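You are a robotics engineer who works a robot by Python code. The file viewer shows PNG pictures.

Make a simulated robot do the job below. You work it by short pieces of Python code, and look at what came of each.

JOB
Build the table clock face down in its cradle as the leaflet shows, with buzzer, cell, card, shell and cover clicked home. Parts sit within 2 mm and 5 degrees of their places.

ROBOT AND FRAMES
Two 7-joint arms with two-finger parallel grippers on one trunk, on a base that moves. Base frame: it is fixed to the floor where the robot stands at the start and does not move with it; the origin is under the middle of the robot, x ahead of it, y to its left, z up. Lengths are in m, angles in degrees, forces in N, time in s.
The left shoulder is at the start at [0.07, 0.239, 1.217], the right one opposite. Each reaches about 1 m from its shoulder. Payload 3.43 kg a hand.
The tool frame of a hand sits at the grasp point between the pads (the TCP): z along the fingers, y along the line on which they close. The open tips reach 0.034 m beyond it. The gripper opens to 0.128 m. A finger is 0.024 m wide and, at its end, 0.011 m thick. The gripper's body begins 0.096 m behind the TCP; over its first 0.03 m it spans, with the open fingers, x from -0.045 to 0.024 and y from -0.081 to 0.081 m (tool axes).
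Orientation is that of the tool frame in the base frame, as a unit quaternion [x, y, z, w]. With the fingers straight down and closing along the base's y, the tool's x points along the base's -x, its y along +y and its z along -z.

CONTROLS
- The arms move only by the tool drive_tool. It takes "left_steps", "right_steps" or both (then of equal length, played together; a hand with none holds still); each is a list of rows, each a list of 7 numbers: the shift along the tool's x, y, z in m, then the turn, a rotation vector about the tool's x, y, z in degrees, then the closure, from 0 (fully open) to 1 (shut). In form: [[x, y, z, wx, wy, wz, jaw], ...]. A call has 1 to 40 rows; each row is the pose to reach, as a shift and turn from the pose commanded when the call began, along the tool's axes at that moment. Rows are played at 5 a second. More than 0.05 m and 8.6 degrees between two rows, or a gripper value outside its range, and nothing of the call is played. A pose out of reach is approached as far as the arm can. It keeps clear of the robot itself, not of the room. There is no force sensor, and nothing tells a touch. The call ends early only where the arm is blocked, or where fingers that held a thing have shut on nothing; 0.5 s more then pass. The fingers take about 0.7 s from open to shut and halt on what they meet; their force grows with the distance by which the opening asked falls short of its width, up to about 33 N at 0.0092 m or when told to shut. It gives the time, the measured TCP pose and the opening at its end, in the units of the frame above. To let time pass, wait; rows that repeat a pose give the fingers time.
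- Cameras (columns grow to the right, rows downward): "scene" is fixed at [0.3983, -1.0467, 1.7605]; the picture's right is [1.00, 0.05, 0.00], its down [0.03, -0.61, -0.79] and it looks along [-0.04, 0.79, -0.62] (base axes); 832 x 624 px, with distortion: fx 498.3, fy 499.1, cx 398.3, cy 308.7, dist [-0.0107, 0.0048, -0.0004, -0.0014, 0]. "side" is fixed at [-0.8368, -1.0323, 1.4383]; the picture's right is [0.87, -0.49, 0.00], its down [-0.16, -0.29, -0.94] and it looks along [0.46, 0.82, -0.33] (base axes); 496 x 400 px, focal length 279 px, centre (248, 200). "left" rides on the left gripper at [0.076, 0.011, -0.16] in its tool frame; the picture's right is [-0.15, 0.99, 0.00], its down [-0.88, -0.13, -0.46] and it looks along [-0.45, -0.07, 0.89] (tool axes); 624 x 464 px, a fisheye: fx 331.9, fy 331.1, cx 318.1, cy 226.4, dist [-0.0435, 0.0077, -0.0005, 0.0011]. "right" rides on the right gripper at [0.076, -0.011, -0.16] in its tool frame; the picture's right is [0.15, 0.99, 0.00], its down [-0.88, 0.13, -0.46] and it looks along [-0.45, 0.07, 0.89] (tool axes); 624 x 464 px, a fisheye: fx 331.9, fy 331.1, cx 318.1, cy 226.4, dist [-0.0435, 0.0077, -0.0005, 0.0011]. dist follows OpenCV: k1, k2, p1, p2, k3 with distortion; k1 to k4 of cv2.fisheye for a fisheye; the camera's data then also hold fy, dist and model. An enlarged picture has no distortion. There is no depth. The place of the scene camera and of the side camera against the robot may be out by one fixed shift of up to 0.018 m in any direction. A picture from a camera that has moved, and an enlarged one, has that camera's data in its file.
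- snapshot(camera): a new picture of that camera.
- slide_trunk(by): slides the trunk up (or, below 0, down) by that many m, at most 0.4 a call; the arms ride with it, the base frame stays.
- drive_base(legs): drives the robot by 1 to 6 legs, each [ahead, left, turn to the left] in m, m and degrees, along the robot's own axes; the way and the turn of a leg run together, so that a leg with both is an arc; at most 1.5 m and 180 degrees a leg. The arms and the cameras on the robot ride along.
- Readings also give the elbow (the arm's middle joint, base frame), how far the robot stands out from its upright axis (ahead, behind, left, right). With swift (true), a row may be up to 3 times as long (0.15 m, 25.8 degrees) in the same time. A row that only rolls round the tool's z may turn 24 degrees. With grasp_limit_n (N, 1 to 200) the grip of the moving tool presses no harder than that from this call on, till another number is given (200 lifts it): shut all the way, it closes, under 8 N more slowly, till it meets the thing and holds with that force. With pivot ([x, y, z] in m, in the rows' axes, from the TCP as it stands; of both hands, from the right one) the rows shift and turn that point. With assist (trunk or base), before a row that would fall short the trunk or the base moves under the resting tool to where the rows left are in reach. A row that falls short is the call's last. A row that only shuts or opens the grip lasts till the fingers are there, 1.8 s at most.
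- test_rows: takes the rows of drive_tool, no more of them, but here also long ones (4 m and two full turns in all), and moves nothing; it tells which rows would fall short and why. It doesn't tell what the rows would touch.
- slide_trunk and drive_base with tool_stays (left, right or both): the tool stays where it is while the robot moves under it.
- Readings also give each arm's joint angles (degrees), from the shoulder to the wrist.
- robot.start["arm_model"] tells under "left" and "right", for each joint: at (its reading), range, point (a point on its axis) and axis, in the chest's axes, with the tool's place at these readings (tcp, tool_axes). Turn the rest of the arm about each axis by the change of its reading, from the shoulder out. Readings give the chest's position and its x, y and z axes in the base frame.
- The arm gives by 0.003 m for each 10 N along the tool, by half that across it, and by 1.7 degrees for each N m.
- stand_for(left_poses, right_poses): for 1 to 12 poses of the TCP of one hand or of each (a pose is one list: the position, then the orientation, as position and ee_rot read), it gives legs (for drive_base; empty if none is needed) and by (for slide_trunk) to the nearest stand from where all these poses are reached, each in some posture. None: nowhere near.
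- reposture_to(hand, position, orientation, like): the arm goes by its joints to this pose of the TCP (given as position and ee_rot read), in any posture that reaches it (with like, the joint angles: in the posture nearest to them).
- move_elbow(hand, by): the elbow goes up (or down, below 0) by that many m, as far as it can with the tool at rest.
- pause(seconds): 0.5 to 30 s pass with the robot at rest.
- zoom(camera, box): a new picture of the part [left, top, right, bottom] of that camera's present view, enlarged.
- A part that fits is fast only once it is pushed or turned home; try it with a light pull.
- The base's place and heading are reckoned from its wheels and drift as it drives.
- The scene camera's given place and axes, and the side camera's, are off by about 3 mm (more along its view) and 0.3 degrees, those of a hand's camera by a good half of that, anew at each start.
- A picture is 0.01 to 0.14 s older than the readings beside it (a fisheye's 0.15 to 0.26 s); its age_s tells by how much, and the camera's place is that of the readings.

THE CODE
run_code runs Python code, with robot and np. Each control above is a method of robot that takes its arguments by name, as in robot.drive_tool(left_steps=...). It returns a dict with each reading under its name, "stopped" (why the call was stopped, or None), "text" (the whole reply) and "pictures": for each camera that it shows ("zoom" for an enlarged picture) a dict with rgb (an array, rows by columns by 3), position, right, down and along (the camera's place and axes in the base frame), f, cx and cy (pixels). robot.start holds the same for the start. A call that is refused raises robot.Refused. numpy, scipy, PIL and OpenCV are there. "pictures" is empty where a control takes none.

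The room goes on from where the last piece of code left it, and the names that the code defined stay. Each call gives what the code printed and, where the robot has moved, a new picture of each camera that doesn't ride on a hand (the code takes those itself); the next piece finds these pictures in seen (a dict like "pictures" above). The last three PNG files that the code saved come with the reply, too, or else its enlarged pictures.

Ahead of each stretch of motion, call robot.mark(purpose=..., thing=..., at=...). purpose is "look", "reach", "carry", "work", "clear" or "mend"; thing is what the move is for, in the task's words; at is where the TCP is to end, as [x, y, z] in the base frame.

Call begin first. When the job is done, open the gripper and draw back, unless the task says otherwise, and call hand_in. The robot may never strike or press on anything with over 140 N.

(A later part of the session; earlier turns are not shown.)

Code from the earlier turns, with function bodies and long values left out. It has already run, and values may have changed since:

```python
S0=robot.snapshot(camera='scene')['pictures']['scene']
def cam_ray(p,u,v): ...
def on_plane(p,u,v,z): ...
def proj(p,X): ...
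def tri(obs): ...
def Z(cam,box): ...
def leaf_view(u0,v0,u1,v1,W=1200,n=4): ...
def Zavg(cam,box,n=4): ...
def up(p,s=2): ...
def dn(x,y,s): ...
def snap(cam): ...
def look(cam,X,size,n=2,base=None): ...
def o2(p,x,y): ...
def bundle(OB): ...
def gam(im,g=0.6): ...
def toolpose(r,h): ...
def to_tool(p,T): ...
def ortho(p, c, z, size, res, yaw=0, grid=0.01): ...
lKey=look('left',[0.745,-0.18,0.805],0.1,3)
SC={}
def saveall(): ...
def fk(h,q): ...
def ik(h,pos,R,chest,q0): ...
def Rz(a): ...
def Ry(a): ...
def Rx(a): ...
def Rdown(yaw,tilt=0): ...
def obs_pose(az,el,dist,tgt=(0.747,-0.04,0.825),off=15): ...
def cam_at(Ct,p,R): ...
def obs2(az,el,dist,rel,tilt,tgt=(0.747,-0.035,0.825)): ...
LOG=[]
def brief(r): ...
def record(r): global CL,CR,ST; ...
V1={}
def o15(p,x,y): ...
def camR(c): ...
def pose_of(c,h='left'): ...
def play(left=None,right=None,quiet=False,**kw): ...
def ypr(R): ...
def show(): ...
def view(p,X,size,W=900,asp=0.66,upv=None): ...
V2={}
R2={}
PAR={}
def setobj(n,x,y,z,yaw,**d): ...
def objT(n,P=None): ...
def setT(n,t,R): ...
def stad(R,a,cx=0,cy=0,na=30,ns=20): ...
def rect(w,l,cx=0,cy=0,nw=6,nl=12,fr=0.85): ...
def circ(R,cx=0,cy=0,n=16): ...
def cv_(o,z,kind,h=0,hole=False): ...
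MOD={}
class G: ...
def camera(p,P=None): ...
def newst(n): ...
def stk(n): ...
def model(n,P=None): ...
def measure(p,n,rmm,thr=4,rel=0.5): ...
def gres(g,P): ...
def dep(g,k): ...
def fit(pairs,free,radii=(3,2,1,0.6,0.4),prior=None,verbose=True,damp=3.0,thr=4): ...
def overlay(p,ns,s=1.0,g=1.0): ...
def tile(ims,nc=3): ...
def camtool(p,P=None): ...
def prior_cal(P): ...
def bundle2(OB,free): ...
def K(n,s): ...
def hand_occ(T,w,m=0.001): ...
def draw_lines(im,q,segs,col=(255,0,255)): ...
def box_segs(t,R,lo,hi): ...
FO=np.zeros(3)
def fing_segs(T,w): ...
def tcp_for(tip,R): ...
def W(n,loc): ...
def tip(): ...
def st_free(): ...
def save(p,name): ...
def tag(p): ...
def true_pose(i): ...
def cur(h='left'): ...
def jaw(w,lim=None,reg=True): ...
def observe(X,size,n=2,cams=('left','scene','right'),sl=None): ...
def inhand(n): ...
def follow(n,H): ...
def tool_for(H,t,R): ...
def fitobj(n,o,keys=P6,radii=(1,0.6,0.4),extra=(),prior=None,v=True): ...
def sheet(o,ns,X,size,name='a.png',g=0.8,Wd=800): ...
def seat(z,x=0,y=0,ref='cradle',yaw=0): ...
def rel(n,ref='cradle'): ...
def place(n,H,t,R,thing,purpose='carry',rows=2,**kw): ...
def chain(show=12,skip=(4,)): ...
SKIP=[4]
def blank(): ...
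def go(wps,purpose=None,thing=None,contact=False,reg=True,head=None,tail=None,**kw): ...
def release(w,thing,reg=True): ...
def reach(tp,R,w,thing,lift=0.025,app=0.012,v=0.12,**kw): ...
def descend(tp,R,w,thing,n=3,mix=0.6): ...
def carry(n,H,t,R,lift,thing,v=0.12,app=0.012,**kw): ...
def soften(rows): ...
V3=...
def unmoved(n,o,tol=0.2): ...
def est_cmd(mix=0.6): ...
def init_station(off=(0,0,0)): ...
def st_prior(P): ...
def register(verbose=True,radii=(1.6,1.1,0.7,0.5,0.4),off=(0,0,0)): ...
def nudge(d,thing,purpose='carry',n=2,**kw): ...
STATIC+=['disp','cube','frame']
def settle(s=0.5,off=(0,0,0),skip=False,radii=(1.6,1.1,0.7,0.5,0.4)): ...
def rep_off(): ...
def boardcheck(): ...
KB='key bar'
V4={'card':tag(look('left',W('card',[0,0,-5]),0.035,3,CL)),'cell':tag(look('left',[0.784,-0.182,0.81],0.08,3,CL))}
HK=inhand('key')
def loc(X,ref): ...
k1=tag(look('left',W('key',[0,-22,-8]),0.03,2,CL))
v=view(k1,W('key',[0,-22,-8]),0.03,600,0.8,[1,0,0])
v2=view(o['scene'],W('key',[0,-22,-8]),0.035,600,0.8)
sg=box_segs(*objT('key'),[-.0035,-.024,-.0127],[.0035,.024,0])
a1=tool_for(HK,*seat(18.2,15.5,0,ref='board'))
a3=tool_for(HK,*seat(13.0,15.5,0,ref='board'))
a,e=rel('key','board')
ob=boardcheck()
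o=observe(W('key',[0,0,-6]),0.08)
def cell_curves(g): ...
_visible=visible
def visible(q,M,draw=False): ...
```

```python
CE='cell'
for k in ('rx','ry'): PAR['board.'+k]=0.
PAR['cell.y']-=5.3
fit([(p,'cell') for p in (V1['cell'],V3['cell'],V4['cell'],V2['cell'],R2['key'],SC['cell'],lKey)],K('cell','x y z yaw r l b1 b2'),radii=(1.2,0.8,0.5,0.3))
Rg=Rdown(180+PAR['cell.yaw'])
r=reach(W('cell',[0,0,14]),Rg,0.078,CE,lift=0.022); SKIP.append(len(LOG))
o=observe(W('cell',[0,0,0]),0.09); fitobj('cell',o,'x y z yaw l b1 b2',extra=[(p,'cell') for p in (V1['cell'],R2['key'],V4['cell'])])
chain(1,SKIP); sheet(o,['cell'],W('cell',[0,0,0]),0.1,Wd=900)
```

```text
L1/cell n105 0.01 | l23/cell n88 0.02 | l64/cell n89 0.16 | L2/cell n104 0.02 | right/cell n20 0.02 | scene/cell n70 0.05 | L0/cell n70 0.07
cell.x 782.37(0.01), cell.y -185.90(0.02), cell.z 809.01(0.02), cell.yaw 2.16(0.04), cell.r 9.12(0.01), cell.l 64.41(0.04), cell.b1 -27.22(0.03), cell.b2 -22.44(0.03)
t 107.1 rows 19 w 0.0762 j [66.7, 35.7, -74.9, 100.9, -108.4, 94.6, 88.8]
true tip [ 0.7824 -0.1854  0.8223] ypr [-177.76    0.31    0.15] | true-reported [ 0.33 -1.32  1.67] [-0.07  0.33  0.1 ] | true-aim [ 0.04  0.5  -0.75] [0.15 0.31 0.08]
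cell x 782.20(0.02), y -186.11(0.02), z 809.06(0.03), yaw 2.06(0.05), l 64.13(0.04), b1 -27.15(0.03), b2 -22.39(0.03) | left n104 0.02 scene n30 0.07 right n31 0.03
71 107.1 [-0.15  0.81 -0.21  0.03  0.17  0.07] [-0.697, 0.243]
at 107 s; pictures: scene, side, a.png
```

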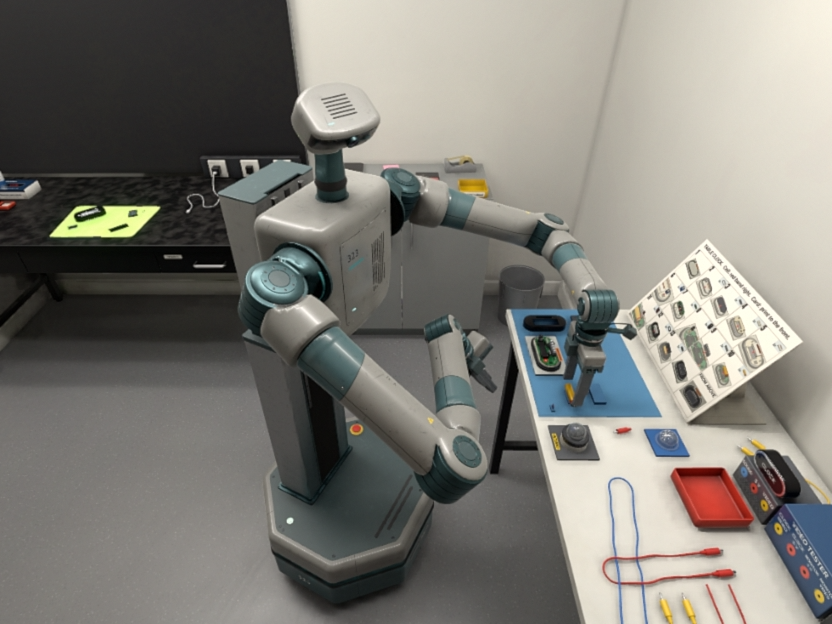

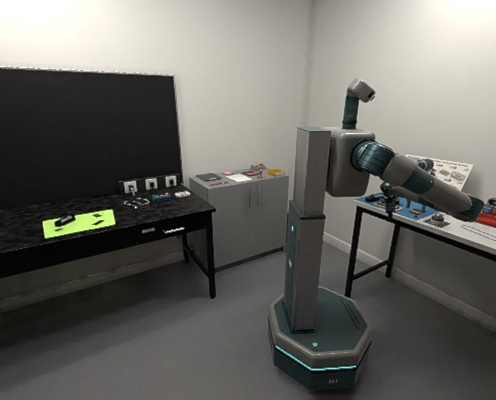

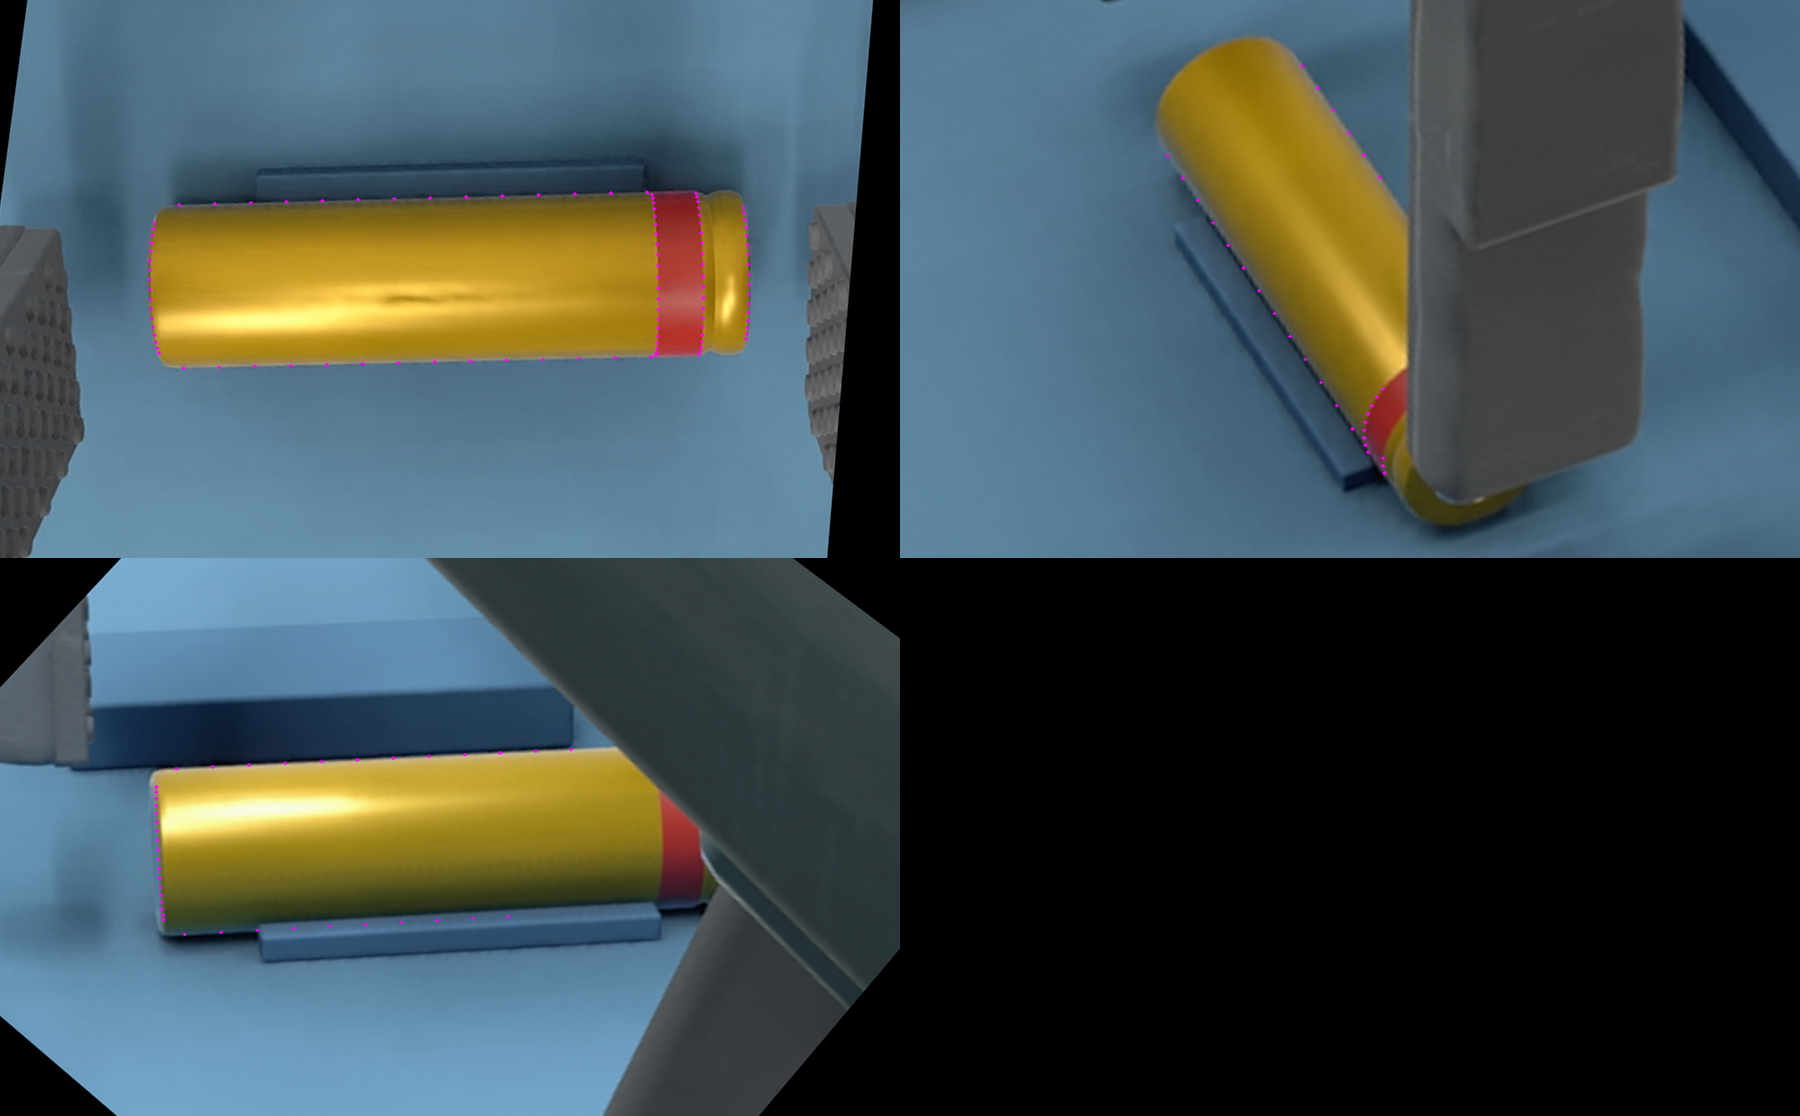

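```python
import inspect
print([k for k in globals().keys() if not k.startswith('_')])
print(STATIC)
for n in ['cell','card','shell','cover','board','bezel','cradle','key']:
    print(n,{k.split('.')[1]:round(v,2) for k,v in PAR.items() if k.startswith(n+'.')})
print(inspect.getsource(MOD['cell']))
oc=observe(W('cell',[0,0,0]),0.14)
sheet(oc,['cell','board'],W('cell',[0,0,0]),0.16,'a.png')
save(seen['scene'] if 'scene' in seen else S0,'b.png')
save(CL,'c.png')
```

```text
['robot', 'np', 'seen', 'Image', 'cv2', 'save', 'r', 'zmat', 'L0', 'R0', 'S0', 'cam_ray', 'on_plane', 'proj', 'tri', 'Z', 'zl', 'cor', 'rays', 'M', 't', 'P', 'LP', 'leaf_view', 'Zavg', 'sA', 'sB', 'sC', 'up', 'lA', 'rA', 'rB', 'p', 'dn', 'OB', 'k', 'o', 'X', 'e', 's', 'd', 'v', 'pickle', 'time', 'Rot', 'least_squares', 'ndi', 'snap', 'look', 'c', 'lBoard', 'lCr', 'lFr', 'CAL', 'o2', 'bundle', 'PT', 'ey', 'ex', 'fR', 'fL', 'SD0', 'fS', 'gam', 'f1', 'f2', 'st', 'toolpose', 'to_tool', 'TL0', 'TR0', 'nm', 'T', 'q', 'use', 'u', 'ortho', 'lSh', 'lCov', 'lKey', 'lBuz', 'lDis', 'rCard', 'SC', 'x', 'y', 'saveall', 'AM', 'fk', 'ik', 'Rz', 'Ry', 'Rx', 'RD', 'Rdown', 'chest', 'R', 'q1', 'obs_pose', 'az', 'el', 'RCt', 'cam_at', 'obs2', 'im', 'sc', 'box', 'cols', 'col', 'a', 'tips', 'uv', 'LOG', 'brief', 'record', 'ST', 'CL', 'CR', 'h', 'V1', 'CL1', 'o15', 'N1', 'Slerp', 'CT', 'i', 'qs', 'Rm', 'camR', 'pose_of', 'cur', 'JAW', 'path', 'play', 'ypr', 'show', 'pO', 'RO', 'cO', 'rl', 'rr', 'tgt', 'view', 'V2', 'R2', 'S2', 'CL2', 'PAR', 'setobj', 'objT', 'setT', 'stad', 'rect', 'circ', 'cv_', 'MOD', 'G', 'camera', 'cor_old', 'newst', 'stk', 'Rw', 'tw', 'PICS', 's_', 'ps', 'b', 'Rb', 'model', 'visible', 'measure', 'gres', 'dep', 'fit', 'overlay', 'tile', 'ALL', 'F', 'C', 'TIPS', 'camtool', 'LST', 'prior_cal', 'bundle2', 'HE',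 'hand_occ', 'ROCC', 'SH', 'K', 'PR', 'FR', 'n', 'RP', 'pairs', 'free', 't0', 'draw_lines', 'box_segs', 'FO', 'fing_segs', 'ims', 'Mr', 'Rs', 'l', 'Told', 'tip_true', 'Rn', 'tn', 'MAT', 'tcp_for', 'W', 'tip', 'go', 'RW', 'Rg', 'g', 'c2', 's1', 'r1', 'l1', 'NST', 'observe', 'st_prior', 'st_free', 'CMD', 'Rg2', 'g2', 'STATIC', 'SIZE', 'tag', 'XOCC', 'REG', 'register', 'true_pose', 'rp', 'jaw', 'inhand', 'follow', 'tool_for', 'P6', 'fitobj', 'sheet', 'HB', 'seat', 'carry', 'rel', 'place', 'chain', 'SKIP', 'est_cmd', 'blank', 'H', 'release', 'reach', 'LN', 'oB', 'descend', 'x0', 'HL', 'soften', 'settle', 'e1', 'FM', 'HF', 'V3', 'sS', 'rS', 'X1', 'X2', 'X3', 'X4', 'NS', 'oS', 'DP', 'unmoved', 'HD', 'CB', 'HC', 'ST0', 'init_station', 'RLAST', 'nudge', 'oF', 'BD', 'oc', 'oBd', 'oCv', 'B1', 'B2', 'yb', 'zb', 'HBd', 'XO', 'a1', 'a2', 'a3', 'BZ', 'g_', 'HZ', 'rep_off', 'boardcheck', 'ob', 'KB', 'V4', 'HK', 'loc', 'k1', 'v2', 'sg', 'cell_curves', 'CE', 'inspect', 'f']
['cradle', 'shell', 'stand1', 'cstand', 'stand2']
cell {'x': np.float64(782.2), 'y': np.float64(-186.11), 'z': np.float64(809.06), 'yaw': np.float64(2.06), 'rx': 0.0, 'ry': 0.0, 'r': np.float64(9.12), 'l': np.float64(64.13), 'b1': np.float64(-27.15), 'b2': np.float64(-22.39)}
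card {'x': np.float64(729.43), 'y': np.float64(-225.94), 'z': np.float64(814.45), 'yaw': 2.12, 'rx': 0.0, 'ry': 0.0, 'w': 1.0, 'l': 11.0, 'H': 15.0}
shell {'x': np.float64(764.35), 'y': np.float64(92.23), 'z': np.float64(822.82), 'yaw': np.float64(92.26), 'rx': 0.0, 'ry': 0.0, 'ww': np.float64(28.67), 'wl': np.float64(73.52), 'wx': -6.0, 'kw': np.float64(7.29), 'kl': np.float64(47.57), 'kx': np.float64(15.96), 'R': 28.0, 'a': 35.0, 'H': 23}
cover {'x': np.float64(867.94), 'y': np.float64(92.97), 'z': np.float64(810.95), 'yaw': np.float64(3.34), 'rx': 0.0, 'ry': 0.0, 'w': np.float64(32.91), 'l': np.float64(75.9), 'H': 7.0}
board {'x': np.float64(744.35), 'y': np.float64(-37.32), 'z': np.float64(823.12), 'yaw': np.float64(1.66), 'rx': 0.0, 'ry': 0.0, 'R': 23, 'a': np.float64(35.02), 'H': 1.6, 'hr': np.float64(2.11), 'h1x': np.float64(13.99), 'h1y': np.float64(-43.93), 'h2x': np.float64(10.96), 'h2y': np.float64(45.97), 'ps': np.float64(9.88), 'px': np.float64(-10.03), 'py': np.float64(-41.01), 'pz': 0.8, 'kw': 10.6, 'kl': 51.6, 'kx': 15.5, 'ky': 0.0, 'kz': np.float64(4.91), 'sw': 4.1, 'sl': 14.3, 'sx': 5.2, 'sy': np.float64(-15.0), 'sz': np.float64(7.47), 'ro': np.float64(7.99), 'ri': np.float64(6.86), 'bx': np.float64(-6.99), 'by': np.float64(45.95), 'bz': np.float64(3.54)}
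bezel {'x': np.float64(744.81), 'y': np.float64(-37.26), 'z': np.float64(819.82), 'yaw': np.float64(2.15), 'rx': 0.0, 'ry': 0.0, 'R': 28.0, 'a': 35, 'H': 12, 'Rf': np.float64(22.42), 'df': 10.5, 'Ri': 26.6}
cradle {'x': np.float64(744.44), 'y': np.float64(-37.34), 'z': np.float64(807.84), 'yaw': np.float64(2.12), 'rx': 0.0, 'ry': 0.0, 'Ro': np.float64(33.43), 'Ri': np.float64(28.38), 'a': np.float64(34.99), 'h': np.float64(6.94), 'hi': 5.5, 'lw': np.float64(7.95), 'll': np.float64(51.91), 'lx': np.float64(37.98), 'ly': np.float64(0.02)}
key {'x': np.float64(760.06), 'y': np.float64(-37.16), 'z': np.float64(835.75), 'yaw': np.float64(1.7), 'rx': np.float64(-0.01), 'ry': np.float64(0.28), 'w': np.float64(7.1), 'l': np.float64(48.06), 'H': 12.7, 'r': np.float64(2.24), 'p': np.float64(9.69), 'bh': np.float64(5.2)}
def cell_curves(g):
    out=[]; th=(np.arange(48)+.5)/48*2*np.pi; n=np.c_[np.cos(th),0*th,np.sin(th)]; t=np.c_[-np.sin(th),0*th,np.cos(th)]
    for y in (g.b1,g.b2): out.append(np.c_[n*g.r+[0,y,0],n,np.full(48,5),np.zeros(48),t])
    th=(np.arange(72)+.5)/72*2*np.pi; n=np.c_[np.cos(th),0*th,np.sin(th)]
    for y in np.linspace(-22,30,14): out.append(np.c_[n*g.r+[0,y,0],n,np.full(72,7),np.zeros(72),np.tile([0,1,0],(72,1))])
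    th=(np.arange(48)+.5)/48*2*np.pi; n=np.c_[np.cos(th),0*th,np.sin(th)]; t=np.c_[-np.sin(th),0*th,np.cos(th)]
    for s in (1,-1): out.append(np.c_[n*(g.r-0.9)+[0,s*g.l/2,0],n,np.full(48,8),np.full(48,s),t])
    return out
at 107 s; pictures: a.png, b.png, c.png
```

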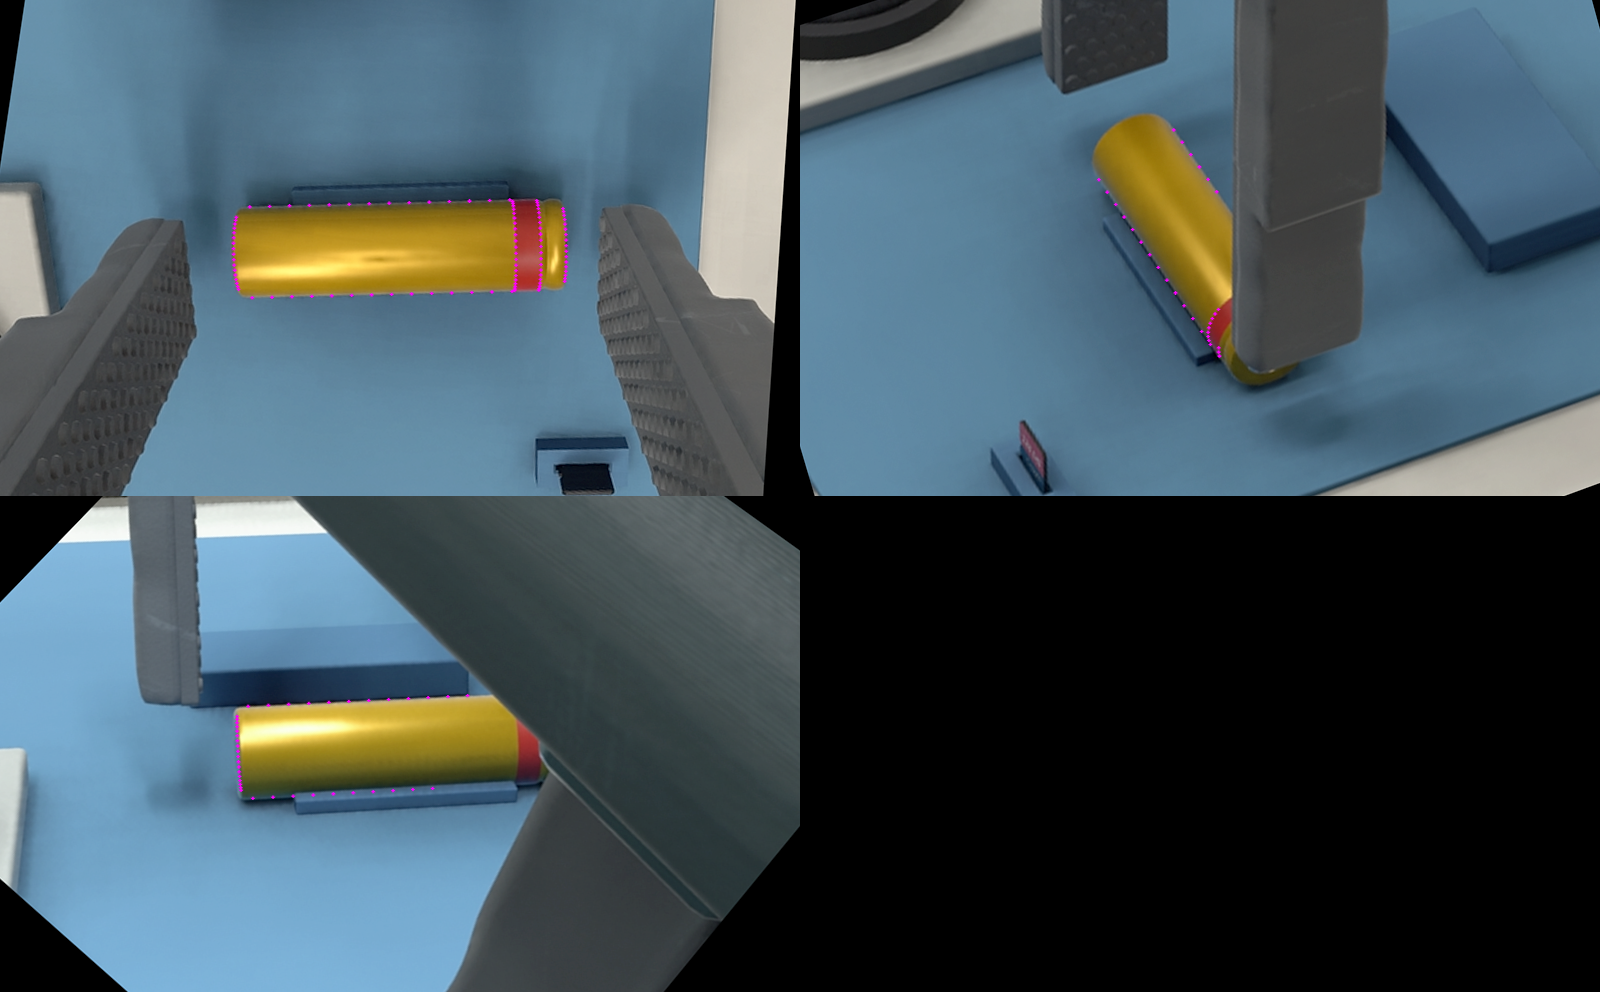

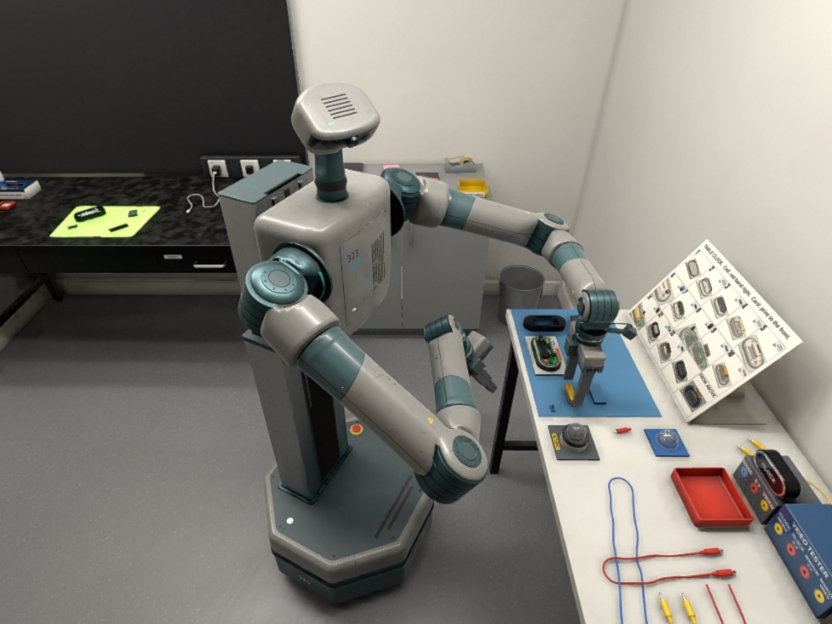

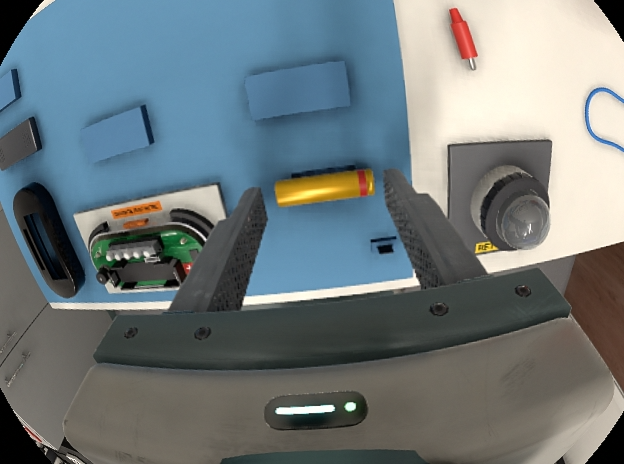

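```python
z=robot.zoom(camera='scene',box=[620,230,810,430])
save(z['pictures']['zoom'],'a.png')
ob=observe(W('board',[0,0,0]),0.14)
ims=[]
for c,p in ob.items():
    v=view(p,W('board',[0,0,5]),0.14,900,0.62,upv=[1,0,0] if c=='left' else [0,0,1]); ims.append(gam(v['rgb'],0.6))
save(tile(ims,2),'b.png')
```

```text
at 107 s; pictures: a.png, b.png
```

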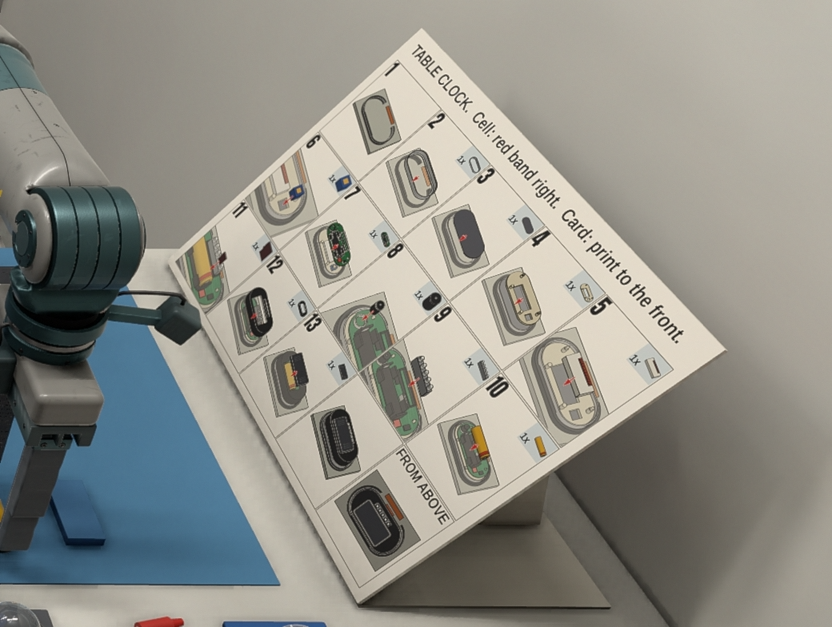

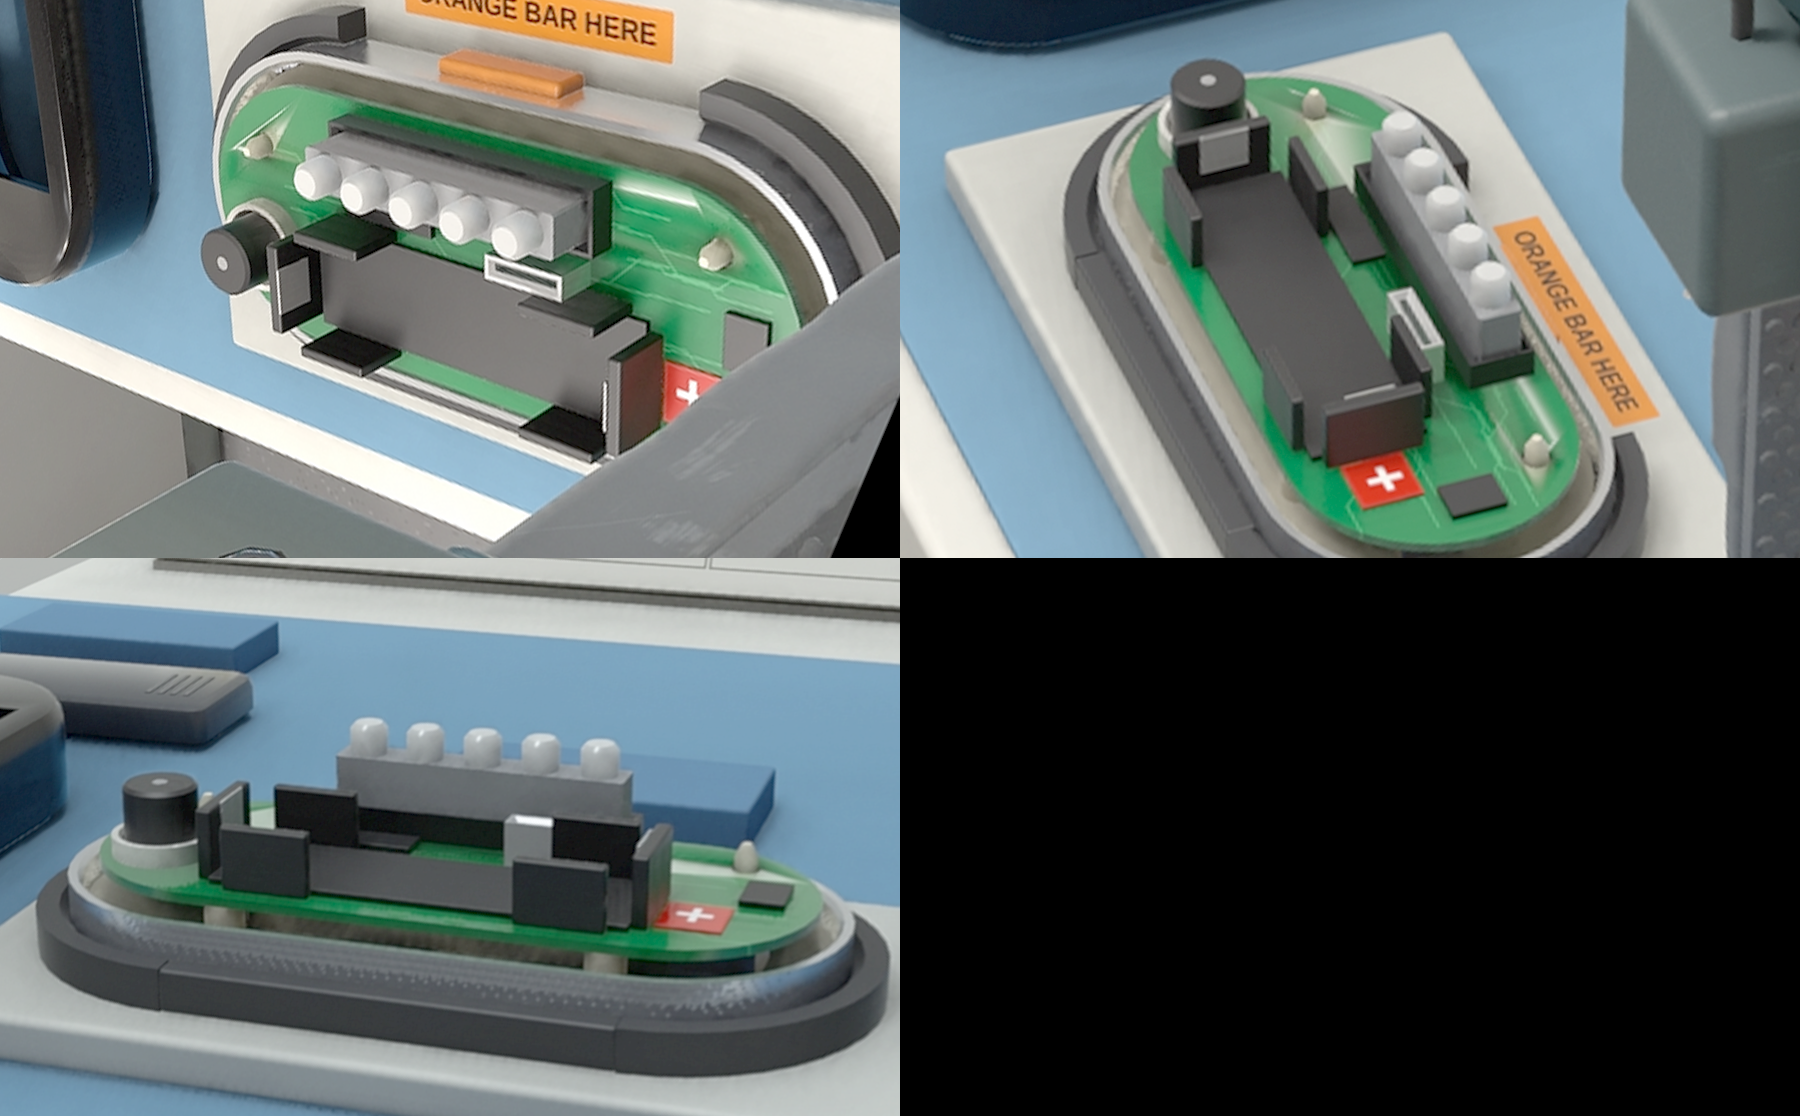

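```python
descend(W('cell',[0,0,3.6]),Rg,0.073,CE)
print((tip()-W('cell',[0,0,0]))*1e3)
o=observe(W('cell',[0,0,0]),0.12)
print(unmoved('cell',o))
sheet(o,['cell'],W('cell',[0,0,0]),0.12,'a.png'); save(np.zeros((8,8,3),np.uint8),'b.png')
```

```text
t 108.3 rows 3 w 0.0732 j [66.0, 35.6, -75.2, 100.5, -109.2, 93.8, 88.6]
true tip [ 0.7813 -0.1861  0.8125] ypr [-177.78    0.07    0.35] | true-reported [ 0.06 -1.57  0.39] [ 0.21 -0.04 -0.02] | true-aim [-0.94 -0.01 -0.2 ] [0.35 0.07 0.07]
[-0.9444 -0.0081  3.4032]
check cell 0.08 25 25
True
at 108 s; pictures: scene, side, a.png, b.png
```

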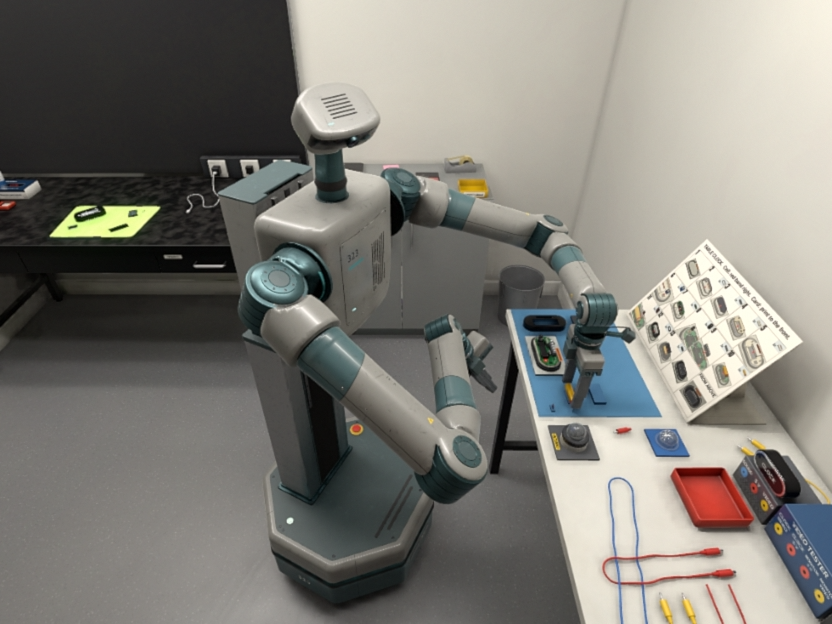

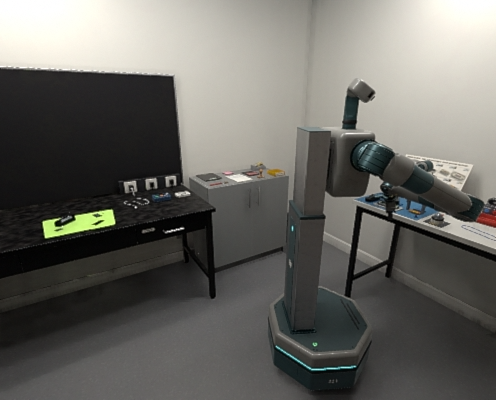

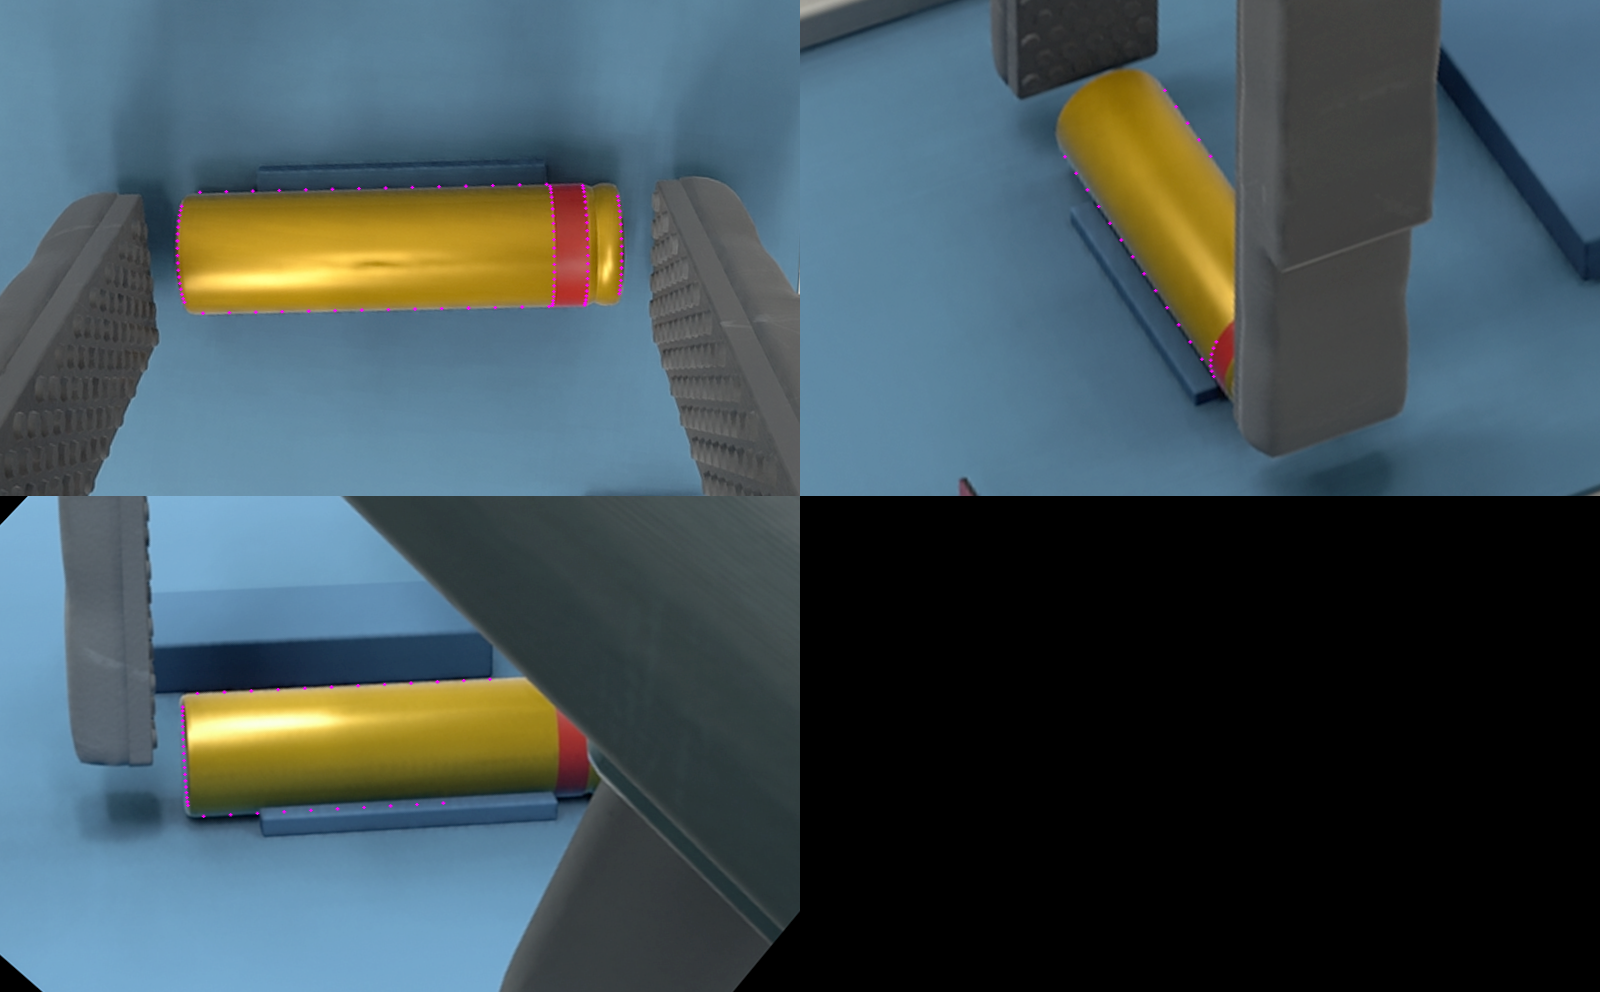

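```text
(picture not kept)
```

```python
jaw(0,25)
o=observe(W('cell',[0,0,0]),0.12)
fitobj('cell',o,['x','y','z','yaw','rx'])
HCe=inhand('cell')
print((tip()-W('cell',[0,0,0]))*1e3)
ims=[]
for c,p in o.items():
    v=view(p,W('cell',[0,0,0]),0.11,800,0.62,upv=[1,0,0] if c=='left' else [0,0,1]); v['occ']=p['occ']; im=overlay(v,['cell'],1,0.8); ims.append(draw_lines(im,v,fing_segs(cur(),ST['left_gripper_width']),(0,255,0)))
save(tile(ims,2),'a.png')
```

```text
t 109.2 w 0.0641
true tip [ 0.7817 -0.1858  0.8122] ypr [-177.77    0.11    0.17] | true-reported [ 0.01 -1.41  0.2 ] [ 0.05 -0.   -0.  ] | true-aim [-0.52  0.3  -0.48] [0.17 0.11 0.08]
Traceback (most recent call last):
  File "code80", line 4, in <module>
    fitobj('cell',o,['x','y','z','yaw','rx'])
    ~~~~~~^^^^^^^^^^^^^^^^^^^^^^^^^^^^^^^^^^^
  File "code34", line 27, in fitobj
    sd=fit(REG[len(LOG)]+[(p,n) for p in o.values()]+list(extra),K(n,keys)+st_free(),radii=radii,prior=prior or st_prior,verbose=False)
                                                                 ~^^^^^^^^
  File "code24", line 10, in K
    def K(n,s): return [n+'.'+k for k in s.split()]
                                         ^^^^^^^
AttributeError: 'list' object has no attribute 'split'
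at 109 s; pictures: scene, side, 1431_zoom.png, 1432_zoom.png, 1433_zoom.png
```

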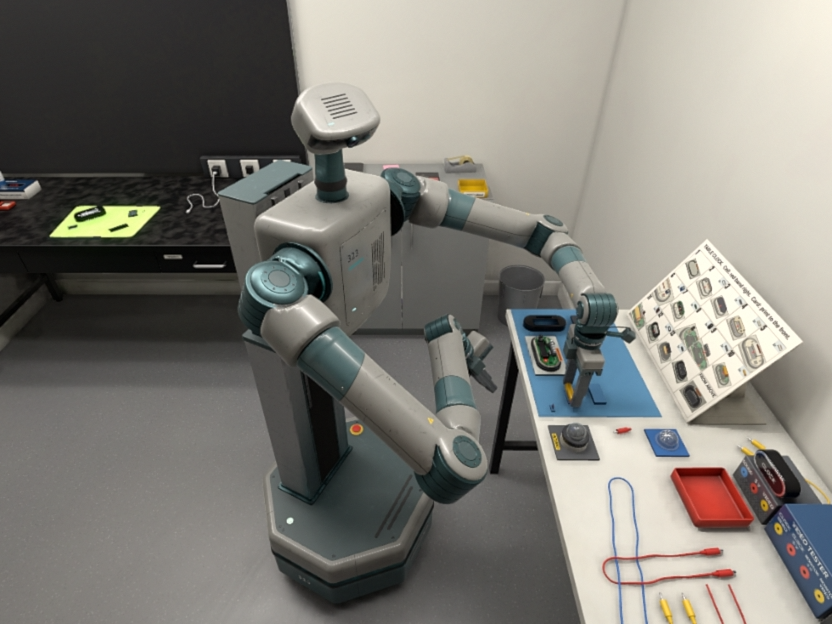

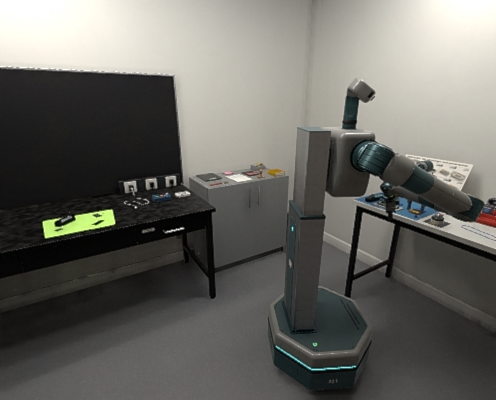

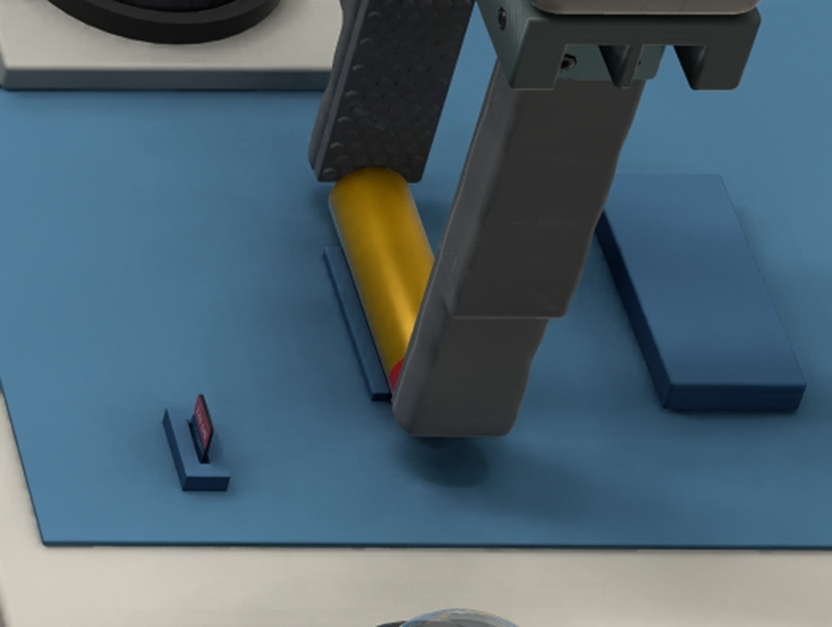

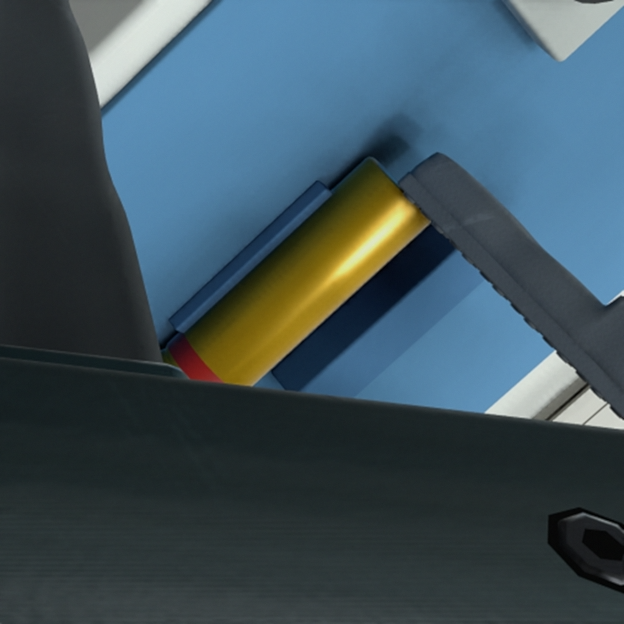

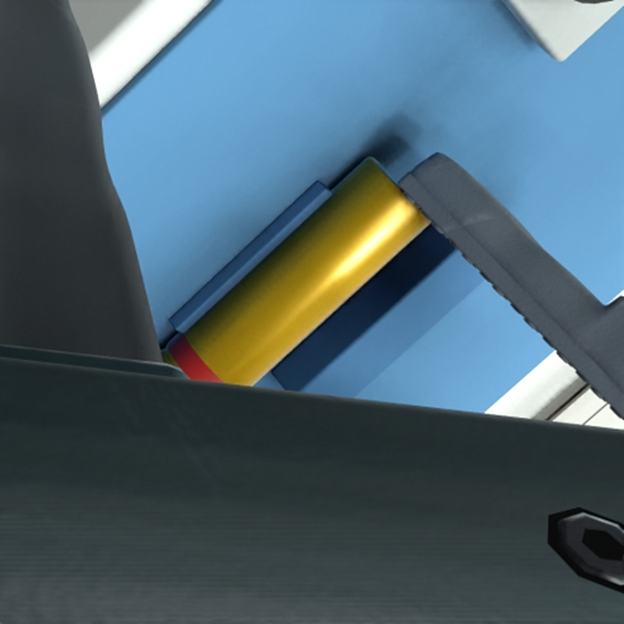

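```python
CK='x y z yaw rx'
fitobj('cell',o,CK)
HCe=inhand('cell')
print((tip()-W('cell',[0,0,0]))*1e3, FO)
def sheet2(o,ns,X,size,name='a.png',g=0.8,Wd=800,fing=True):
    ims=[]
    for c,p in o.items():
        v=view(p,X,size,Wd,0.62,upv=[1,0,0] if p['cam']=='left' else [0,0,1]); v['occ']=p.get('occ',[]); im=overlay(v,ns,1,g)
        if fing: im=draw_lines(im,v,fing_segs(cur(),ST['left_gripper_width']),(0,255,0))
        ims.append(im)
    save(tile(ims,2),name)
sheet2(o,['cell'],W('cell',[0,0,0]),0.11)
```

```text
cell x 782.19(0.04), y -185.86(0.04), z 809.13(0.07), yaw 2.17(0.10), rx -0.12(0.14) | left n87 0.02 scene n17 0.04 right n21 0.03
in hand cell [ 0.51  0.05 36.84] [179.95   0.2    0.2 ]
[-0.5032  0.0239  2.8437] [0. 0. 0.]
at 109 s; pictures: a.png
```

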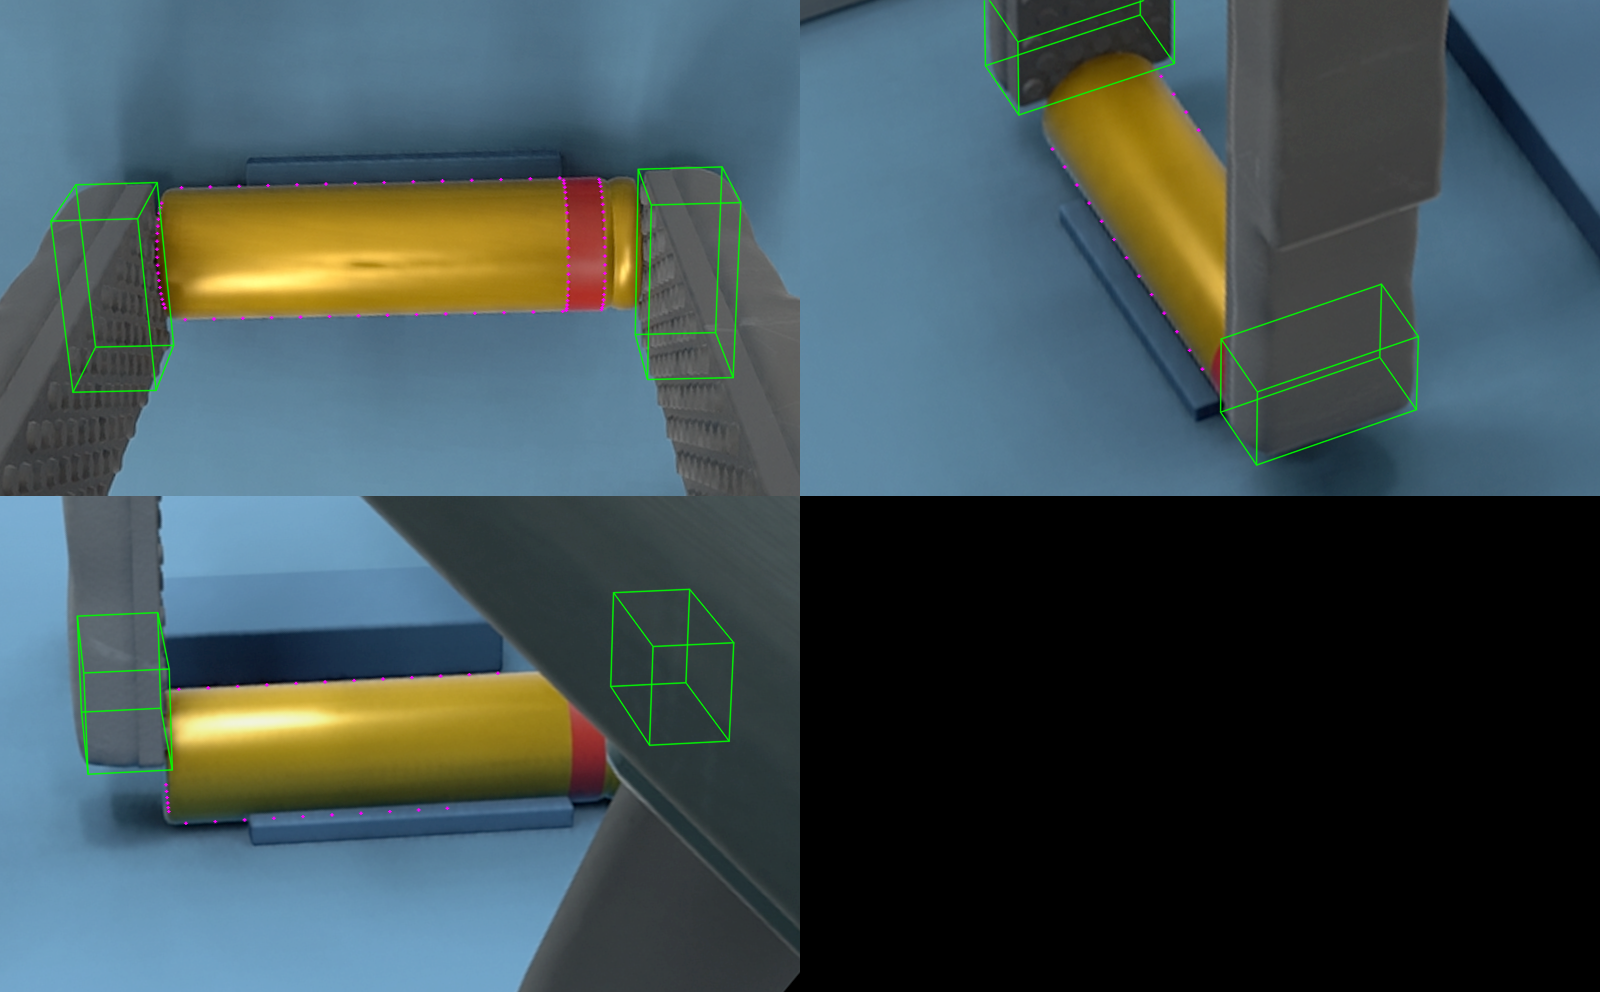

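```python
t,R=seat(24.0,-9,0,ref='board')
carry('cell',HCe,t,R,0.02,CE,app=0.013,reg=False,blend=0.014)
if 'board' not in STATIC: STATIC.append('board')
settle(); follow('cell',HCe)
o=observe(W('cell',[0,0,-8]),0.13)
fitobj('cell',o,CK); rel('cell','board'); H2=inhand('cell')
sheet2(o,['cell','board'],W('cell',[0,0,-8]),0.13,fing=False,g=0.7)
```

```text
t 112.3 rows 13 w 0.0641 j [64.3, 56.7, -72.6, 122.1, -104.2, 93.9, 89.1]
t 112.8 w 0.0641
true tip [ 0.735  -0.0371  0.8505] ypr [-178.2     0.29    0.37] | true-reported [0.41 0.08 0.61] [0.08 0.19 0.15] | true-aim [0.18 0.47 0.54] [0.17 0.08 0.09]
cell x 735.33(0.04), y -37.06(0.04), z 846.94(0.05), yaw 1.79(0.10), rx 0.32(0.10) | left n70 0.02 scene n13 0.03 right n73 0.04
cell in board [-9.    0.52 23.82] yaw,ry,rx [0.13 0.07 0.32]
in hand cell [ 0.33 -0.01 37.54] [179.98   0.2    0.07]
at 113 s; pictures: scene, side, a.png
```

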